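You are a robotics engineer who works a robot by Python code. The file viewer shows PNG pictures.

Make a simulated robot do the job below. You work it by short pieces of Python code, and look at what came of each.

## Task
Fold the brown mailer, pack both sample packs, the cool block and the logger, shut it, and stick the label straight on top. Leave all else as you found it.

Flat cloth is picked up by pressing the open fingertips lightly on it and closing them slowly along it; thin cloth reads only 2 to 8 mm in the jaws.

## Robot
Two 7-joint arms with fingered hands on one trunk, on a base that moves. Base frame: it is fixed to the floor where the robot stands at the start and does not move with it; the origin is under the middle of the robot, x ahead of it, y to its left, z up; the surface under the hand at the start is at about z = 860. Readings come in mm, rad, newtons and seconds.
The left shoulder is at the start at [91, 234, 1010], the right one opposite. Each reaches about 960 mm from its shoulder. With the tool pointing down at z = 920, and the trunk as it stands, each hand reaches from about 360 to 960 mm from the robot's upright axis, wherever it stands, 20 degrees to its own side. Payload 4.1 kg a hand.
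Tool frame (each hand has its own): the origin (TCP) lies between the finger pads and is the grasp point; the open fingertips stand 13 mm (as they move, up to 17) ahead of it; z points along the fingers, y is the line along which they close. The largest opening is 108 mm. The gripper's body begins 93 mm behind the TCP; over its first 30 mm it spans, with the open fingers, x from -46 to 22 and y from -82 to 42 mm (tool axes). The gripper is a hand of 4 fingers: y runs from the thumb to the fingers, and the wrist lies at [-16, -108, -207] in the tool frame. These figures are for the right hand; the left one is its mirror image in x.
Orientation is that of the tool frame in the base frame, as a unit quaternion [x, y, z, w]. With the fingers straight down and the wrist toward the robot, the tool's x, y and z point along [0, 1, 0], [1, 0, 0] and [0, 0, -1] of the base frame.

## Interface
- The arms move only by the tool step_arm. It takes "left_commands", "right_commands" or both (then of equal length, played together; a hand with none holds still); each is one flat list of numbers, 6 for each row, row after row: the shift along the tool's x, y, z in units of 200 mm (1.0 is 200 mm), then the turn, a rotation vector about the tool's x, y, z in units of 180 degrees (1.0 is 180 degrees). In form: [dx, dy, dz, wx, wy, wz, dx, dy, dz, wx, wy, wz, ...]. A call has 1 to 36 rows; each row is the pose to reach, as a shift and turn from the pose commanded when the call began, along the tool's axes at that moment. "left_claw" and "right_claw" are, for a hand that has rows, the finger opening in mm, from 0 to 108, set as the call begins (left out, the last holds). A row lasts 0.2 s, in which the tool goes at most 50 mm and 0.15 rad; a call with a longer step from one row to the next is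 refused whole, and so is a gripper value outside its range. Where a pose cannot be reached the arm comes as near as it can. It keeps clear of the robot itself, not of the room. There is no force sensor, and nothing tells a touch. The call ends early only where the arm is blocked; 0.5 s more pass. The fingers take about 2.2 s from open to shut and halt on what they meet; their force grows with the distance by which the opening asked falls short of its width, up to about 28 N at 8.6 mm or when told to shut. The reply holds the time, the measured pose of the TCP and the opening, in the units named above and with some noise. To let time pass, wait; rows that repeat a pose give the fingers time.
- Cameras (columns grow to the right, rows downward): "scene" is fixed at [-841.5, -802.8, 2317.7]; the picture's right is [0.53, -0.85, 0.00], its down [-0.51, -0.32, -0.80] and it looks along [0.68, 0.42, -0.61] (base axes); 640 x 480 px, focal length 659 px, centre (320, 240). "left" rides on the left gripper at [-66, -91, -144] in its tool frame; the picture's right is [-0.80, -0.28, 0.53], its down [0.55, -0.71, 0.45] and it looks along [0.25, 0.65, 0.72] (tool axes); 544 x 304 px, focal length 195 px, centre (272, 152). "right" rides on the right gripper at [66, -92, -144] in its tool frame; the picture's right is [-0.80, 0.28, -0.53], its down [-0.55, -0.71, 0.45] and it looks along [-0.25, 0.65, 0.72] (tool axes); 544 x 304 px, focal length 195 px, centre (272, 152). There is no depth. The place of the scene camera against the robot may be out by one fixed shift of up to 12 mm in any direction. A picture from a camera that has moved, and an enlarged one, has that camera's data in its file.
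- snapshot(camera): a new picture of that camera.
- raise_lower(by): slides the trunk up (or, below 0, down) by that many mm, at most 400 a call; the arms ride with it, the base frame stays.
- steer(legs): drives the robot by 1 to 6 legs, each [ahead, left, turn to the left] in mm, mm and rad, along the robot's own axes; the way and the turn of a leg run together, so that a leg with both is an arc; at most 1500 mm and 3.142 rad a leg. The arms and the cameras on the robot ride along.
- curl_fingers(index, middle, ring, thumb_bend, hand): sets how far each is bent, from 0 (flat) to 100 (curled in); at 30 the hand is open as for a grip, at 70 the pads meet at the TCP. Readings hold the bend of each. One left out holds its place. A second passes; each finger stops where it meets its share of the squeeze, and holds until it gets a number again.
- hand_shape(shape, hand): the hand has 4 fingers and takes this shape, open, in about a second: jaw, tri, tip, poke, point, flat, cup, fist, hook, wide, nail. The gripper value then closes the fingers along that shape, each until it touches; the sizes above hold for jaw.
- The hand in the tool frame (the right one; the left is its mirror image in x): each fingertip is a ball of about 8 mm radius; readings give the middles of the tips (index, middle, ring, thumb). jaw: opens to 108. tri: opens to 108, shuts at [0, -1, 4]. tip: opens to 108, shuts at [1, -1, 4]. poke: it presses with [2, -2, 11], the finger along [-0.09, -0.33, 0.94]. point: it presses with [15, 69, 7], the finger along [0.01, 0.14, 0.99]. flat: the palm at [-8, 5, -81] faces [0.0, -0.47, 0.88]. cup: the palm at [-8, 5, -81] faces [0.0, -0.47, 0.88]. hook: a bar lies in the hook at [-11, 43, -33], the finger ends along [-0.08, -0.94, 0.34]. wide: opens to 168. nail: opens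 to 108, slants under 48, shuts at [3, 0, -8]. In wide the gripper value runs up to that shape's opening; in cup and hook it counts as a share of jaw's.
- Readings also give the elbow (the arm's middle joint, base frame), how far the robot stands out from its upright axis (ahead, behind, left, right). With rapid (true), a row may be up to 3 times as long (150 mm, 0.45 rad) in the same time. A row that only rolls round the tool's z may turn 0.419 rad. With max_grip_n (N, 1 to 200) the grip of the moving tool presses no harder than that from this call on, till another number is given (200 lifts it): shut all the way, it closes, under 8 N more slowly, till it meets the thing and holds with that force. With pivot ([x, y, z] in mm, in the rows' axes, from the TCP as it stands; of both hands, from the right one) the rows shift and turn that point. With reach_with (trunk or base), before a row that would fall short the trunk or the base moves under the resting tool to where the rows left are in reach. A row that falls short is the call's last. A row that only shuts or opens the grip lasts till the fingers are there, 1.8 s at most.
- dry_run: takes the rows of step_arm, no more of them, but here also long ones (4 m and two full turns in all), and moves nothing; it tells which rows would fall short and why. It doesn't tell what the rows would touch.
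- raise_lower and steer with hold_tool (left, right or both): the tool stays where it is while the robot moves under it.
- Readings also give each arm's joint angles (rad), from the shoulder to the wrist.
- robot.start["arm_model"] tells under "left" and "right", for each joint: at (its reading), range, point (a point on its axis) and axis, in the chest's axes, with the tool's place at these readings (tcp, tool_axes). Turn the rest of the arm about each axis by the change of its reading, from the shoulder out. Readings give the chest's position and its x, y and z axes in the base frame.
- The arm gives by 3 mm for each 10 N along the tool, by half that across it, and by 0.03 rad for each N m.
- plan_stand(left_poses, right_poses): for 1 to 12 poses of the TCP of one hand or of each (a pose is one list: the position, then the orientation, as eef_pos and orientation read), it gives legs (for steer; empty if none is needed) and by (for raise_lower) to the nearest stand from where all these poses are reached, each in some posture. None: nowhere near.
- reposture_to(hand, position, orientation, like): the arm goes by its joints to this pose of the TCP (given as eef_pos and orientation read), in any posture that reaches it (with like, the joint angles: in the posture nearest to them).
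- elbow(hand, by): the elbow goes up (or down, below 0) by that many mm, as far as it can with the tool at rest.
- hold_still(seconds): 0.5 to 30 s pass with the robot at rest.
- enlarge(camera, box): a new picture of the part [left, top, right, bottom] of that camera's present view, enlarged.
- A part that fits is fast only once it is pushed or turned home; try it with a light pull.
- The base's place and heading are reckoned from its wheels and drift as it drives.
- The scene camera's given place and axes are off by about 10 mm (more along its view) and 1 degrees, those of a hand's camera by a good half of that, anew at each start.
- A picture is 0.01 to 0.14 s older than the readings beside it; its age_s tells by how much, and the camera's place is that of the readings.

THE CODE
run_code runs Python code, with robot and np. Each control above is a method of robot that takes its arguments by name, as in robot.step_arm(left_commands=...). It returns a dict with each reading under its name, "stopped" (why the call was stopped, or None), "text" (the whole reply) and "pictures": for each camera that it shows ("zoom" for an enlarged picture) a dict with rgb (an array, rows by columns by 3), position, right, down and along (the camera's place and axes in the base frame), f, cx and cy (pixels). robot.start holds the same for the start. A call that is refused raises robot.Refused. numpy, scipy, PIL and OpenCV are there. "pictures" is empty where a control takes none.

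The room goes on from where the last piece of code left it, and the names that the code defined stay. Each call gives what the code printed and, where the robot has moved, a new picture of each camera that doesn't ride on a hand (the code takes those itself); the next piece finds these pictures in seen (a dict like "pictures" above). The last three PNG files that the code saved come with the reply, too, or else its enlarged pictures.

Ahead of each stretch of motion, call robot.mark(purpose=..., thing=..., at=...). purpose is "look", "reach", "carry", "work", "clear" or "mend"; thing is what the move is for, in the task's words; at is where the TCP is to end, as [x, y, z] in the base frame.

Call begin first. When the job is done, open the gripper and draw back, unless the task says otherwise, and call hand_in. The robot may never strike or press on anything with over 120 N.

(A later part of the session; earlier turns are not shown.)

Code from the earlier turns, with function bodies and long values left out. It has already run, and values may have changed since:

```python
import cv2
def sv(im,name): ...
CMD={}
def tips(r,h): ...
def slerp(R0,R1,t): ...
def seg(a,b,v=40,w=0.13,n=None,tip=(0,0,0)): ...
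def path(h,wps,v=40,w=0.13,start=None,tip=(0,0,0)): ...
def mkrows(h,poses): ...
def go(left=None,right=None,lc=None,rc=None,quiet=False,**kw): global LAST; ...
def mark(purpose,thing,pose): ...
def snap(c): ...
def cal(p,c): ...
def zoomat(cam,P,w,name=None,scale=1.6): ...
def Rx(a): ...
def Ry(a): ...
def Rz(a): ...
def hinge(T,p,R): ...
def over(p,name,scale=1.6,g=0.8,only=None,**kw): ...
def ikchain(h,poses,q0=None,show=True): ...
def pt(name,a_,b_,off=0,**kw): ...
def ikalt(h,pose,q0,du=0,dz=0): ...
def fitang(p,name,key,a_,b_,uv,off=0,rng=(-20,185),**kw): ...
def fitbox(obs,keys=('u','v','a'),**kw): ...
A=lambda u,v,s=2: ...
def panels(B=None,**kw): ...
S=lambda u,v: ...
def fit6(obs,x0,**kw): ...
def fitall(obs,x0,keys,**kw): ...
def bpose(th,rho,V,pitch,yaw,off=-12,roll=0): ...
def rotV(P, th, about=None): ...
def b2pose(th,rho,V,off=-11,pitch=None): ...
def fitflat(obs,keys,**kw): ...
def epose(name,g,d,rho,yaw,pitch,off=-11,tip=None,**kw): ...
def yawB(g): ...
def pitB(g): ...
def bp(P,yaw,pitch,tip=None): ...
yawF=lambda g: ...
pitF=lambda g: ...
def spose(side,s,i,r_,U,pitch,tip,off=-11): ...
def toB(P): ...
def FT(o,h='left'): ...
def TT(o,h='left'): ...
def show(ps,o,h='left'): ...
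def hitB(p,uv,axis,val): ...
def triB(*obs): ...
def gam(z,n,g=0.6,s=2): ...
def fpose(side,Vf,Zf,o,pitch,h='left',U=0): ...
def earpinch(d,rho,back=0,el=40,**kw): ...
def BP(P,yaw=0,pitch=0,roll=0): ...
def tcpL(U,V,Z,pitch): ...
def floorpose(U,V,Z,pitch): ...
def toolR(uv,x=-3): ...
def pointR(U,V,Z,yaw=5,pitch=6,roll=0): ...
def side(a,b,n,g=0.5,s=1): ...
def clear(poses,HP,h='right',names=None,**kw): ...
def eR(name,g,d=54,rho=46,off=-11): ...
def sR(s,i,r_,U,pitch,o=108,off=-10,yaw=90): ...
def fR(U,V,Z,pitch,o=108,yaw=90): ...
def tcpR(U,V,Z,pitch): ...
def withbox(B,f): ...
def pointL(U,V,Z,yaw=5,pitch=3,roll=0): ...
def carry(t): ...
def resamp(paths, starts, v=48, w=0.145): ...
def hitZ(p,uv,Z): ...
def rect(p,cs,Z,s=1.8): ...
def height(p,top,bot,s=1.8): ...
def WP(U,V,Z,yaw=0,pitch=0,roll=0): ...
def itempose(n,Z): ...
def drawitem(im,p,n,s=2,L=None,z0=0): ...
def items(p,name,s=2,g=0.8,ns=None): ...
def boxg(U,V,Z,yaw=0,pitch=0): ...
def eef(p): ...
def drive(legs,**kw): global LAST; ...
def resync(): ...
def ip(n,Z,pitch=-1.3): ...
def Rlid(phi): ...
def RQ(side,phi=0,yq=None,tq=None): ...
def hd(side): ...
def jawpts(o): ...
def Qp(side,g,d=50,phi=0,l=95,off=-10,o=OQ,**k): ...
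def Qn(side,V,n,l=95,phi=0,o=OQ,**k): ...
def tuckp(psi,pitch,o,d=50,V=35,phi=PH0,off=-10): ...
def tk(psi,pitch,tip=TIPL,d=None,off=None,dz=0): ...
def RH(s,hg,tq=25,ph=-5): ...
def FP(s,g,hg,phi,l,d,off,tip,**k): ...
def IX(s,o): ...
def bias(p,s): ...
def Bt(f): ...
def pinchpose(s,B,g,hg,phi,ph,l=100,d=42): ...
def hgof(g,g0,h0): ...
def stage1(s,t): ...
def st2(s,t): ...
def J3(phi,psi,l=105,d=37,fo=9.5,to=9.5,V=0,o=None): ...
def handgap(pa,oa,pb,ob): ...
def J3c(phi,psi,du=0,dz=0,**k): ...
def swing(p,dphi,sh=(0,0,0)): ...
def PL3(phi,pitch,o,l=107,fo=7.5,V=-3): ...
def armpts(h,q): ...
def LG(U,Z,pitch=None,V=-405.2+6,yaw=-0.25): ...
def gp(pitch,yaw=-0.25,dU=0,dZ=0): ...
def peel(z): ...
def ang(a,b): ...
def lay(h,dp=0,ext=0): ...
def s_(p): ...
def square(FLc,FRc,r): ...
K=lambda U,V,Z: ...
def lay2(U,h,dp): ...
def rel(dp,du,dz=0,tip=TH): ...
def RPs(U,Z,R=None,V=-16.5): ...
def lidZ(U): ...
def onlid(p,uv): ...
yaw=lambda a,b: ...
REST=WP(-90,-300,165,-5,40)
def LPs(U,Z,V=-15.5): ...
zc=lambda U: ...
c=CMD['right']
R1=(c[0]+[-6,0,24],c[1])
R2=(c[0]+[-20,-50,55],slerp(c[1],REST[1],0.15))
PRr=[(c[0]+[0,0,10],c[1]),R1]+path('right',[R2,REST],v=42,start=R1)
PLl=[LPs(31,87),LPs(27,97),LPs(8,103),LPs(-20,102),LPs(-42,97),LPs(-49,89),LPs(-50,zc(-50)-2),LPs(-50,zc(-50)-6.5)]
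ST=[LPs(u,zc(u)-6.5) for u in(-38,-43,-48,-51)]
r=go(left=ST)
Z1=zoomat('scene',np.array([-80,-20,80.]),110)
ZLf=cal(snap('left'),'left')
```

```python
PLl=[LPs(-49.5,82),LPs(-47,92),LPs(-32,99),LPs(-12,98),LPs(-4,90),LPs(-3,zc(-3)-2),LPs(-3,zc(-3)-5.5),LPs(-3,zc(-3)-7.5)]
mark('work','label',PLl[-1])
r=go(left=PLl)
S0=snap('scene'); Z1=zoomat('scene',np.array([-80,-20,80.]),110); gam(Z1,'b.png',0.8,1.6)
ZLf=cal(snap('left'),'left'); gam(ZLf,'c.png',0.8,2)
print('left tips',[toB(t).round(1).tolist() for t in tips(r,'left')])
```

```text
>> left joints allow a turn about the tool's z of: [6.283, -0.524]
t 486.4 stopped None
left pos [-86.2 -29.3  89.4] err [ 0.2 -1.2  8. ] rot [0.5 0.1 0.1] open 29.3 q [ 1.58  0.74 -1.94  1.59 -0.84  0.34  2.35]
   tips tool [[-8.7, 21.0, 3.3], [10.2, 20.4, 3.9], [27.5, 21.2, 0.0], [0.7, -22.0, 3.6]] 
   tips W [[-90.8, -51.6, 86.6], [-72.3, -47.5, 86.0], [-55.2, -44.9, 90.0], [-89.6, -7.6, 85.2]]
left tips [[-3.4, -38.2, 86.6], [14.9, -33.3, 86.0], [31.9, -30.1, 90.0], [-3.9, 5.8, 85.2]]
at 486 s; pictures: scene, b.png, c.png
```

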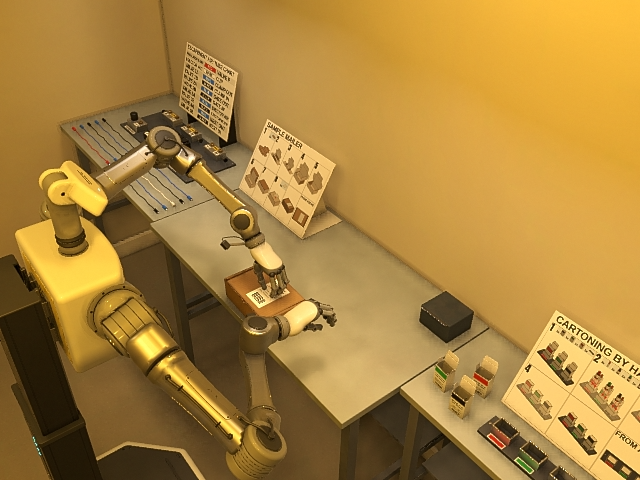

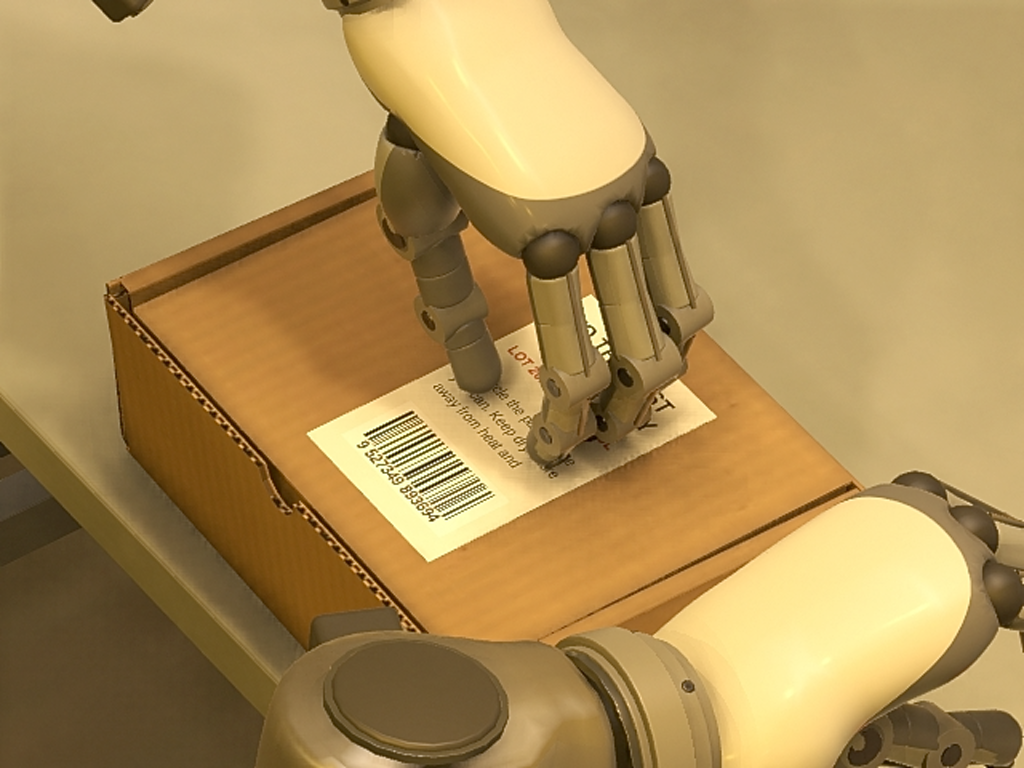

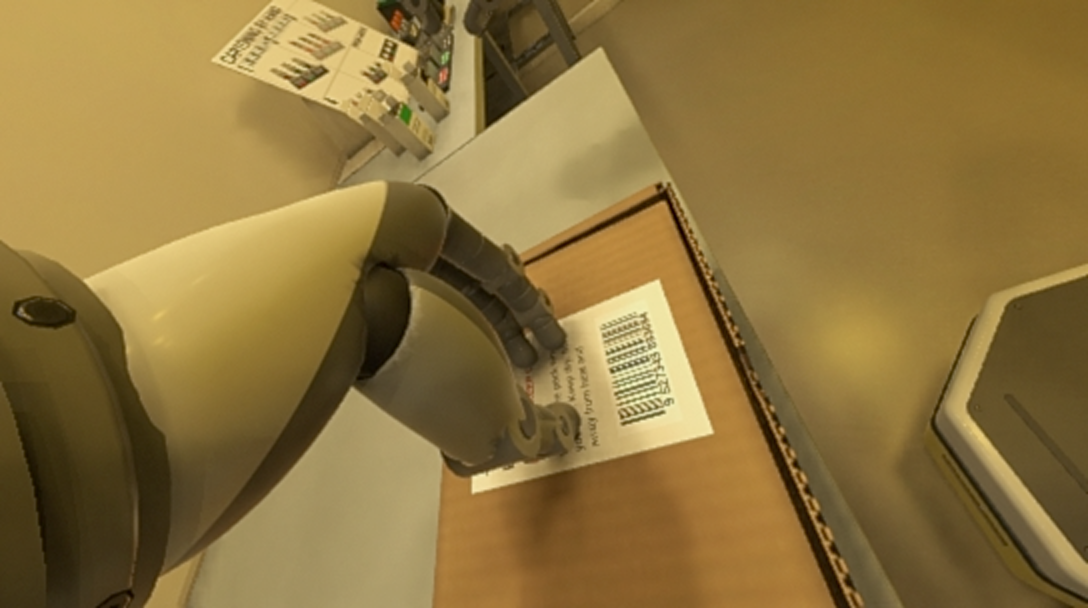

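```python
cl=CMD['left']; c=CMD['right']
LE=(cl[0]+[25,125,130],Rz(8)@cl[1])
L1=(cl[0]+[0,0,26],cl[1])
PLl=[(cl[0]+[0,0,4],cl[1]),(cl[0]+[0,0,12],cl[1]),L1]+path('left',[(cl[0]+[6,25,70],cl[1]),LE],v=38,start=L1)
RE=(c[0]+[15,-75,10],c[1]); PRr=seg(c,RE,n=len(PLl))
d=robot.dry_run(left_commands=mkrows('left',PLl),right_commands=mkrows('right',PRr)); print(d['text'][:100])
if d['text'].startswith('every row'):
    mark('clear','mailer',LE)
    r=go(left=PLl[:2],right=PRr[:2],rc=80,quiet=True) if False else None
    r=go(left=PLl,right=PRr,lc=70,rc=70)
    S0=snap('scene'); Z1=zoomat('scene',np.array([-85,-12,50.]),130); gam(Z1,'b.png',0.8,1.6)
    ZLf=zoomat('left',BP((0,0,75))[0],260); gam(ZLf,'c.png',0.8,2)
    ZR=cal(snap('right'),'right'); gam(ZR,'a.png',0.8,2)
```

```text
every row is in reach
left fingertips at the last pose, as now bent (base frame): [[432.0, 218.0, 10
>> left joints allow a turn about the tool's z of: [5.76, -0.524]
>> right joints allow a turn about the tool's z of: [2.269, -5.411]
t 489.3 stopped None
left pos [-62.1  94.9 211.2] err [-0.7 -2.  -0.2] rot [ 0.2 -0.1 -0.2] open 69.3 q [ 1.69  1.12 -1.88  1.72 -0.78  0.54  2.34]
   tips tool [[-8.8, 42.6, 4.8], [10.1, 43.5, 4.0], [27.6, 43.2, -0.2], [5.1, -42.9, 2.8]] 
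   tips W [[-56.9, 51.6, 207.7], [-38.7, 56.7, 208.6], [-22.3, 62.7, 212.8], [-70.8, 137.1, 207.0]]
right pos [ -75.9 -375.3  174.9] err [-0.9 -0.3 -0.1] rot [ 0.3 -0.1  0.4] open 71.4 q [ 0.2   1.32 -0.73  2.24 -0.43 -0.94  1.71]
   tips tool [[9.0, 42.1, 5.0], [-10.6, 43.5, 4.9], [-27.6, 42.7, -0.5], [-4.6, -43.3, 3.3]] 
   tips W [[-39.9, -369.2, 198.2], [-40.5, -388.9, 199.1], [-45.9, -405.5, 202.7], [-107.2, -377.2, 144.5]]
at 489 s; pictures: scene, b.png, c.png, a.png
```

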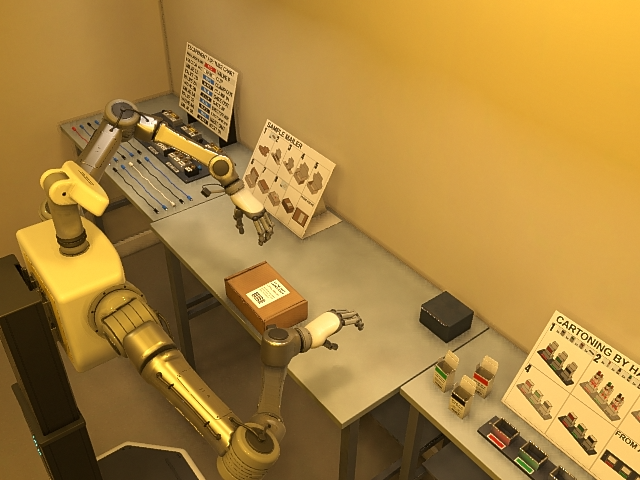

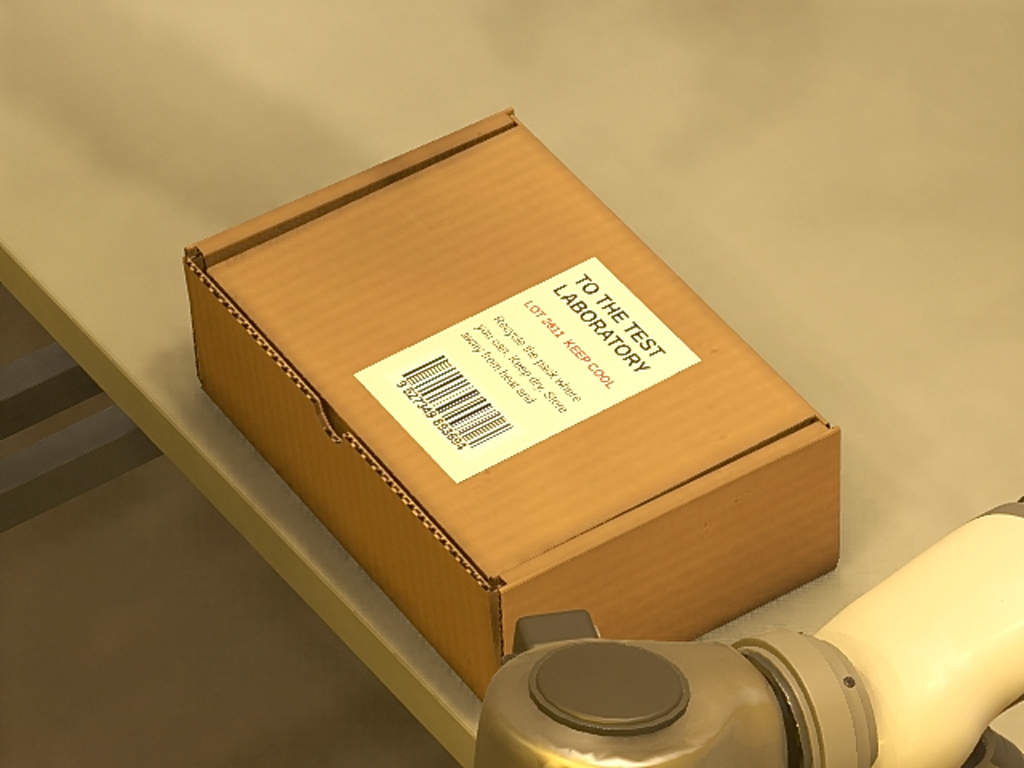

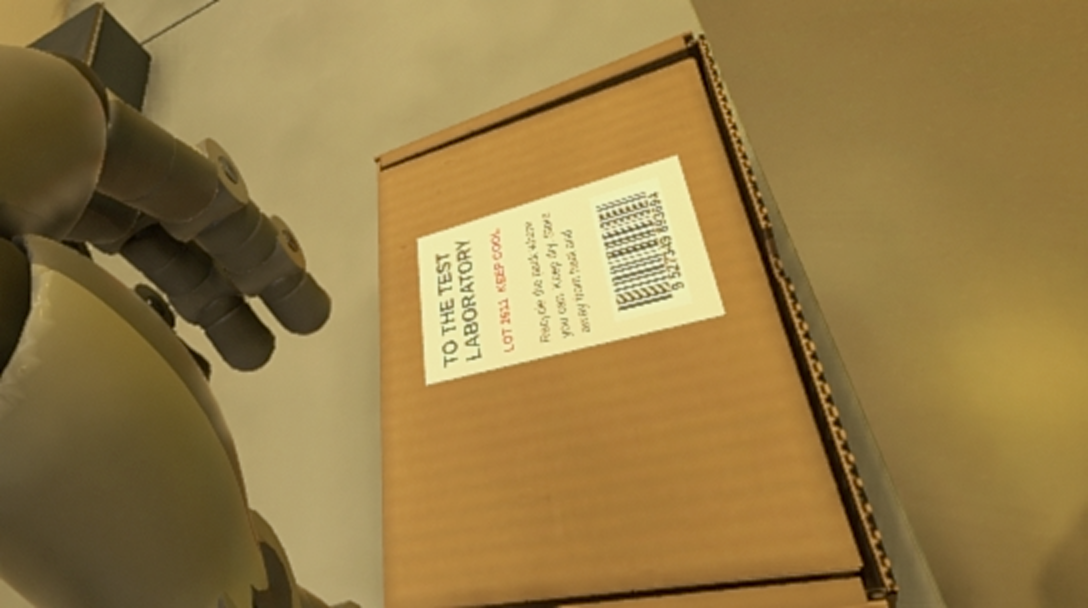

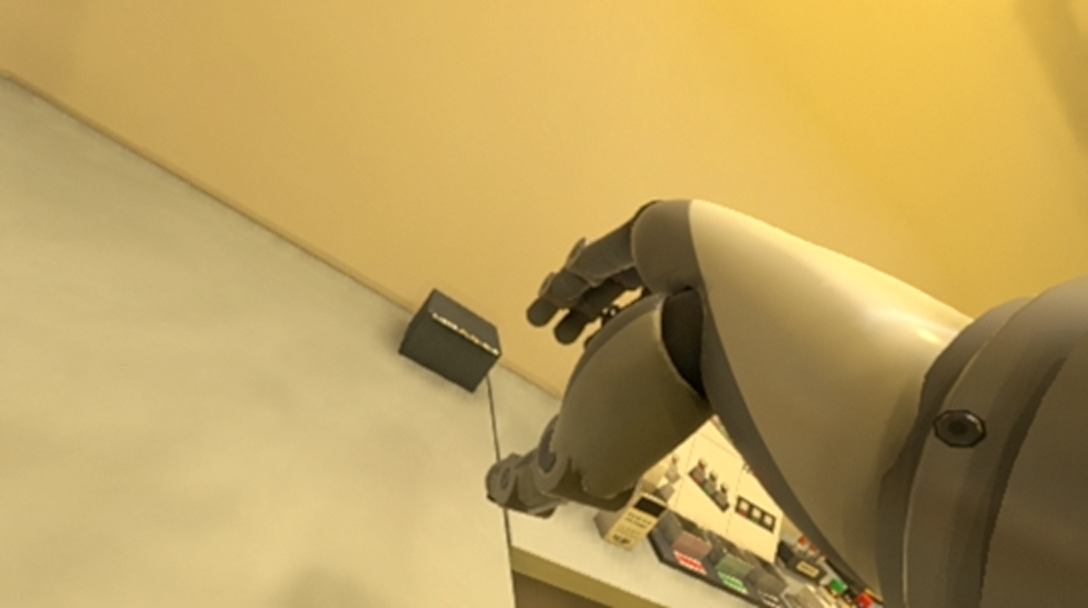

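```python
for nm,p,lid,lab in(('scene',Z1,[S(517,125),S(817,417),S(493,579),S(207,271)],[S(596,257),S(701,361),S(456,483),S(354,375)]),):
    Lq=np.array([onlid(p,uv) for uv in lid]); La=np.array([onlid(p,uv) for uv in lab])
    print(nm,'lid',Lq[:,:2].tolist(),'label',La[:,:2].tolist())
    print('centre offset',(La.mean(0)-Lq.mean(0))[:2].round(1),'yaw label',yaw((La[2]+La[3])/2,(La[0]+La[1])/2),'lid',yaw((Lq[2]+Lq[3])/2,(Lq[0]+Lq[1])/2), 'across',yaw(La[1],La[0])-90,yaw(Lq[1],Lq[0])-90)
print('front right corner U',hitZ(Z1,S(497,592),76).round(1))
a0=robot.start['pictures']['scene']['rgb']; a1=snap('scene')['rgb']
sv(np.hstack([a0,a1]).astype(np.uint8),'cmp.png')
df=np.abs(a0.astype(int)-a1.astype(int)).max(2); sv(cv2.resize(np.repeat(np.clip(df*3,0,255).astype(np.uint8)[...,None],3,2),None,fx=1.6,fy=1.6),'diff.png')
```

```text
scene lid [[72.7, 110.9], [74.5, -105.3], [-74.1, -105.6], [-76.2, 107.8]] label [[55.1, 23.0], [55.5, -52.5], [-58.5, -53.9], [-59.4, 20.9]]
centre offset [ -1.  -17.6] yaw label 0.9 lid 0.7 across 0.29999999999999716 0.5
front right corner U [-168.4 -125.1   76. ]
at 489 s; pictures: cmp.png, diff.png
```

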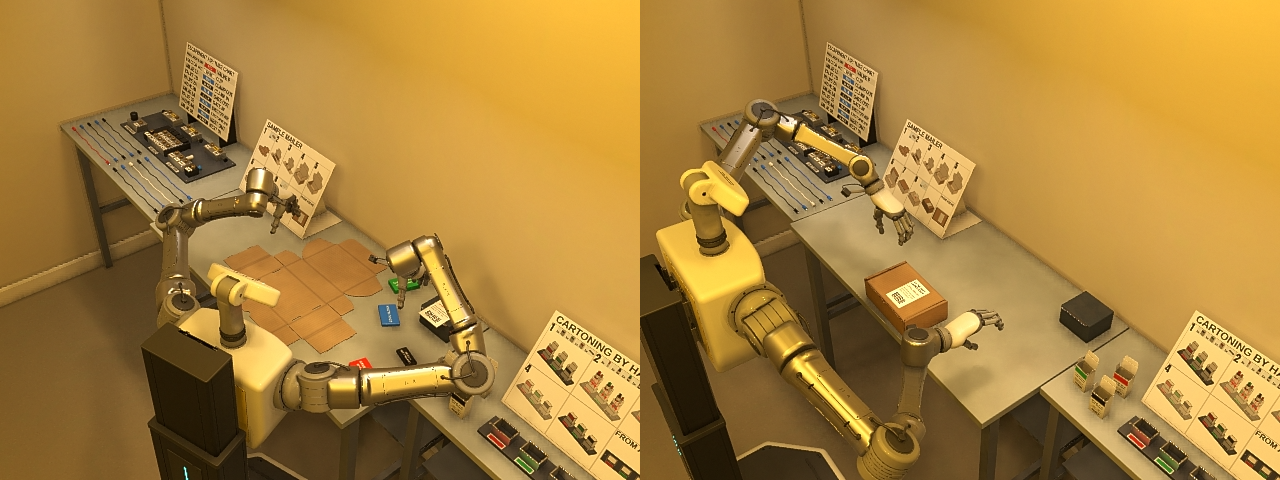

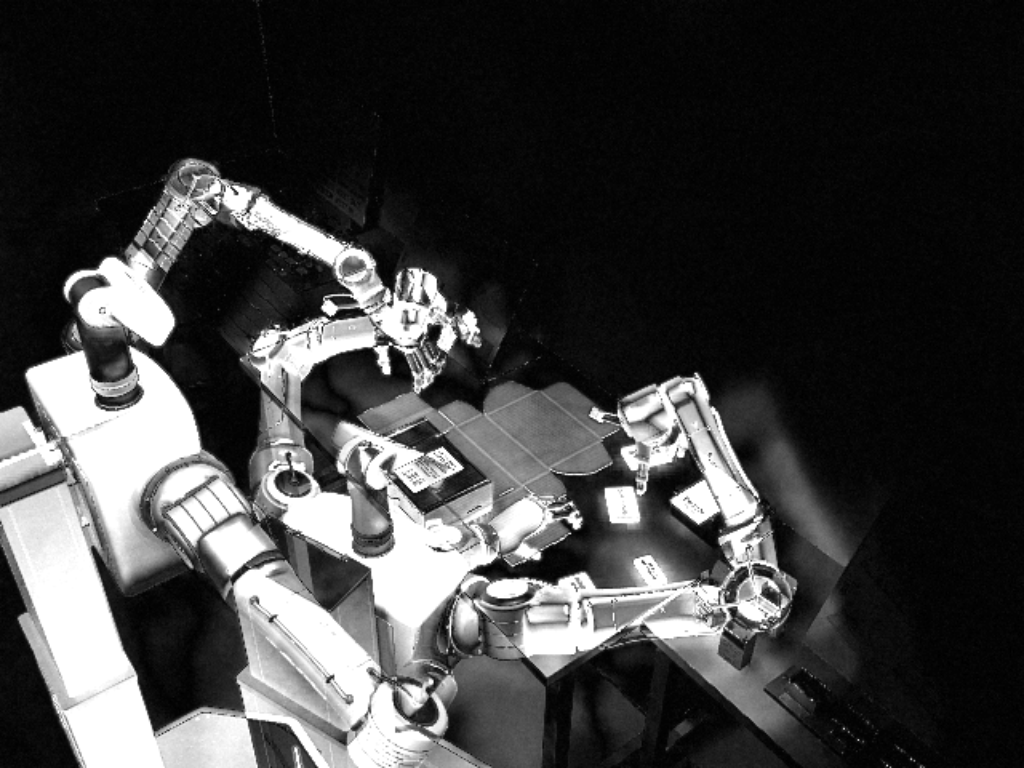

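Request:
hand_in()

```text
Handed in.
```

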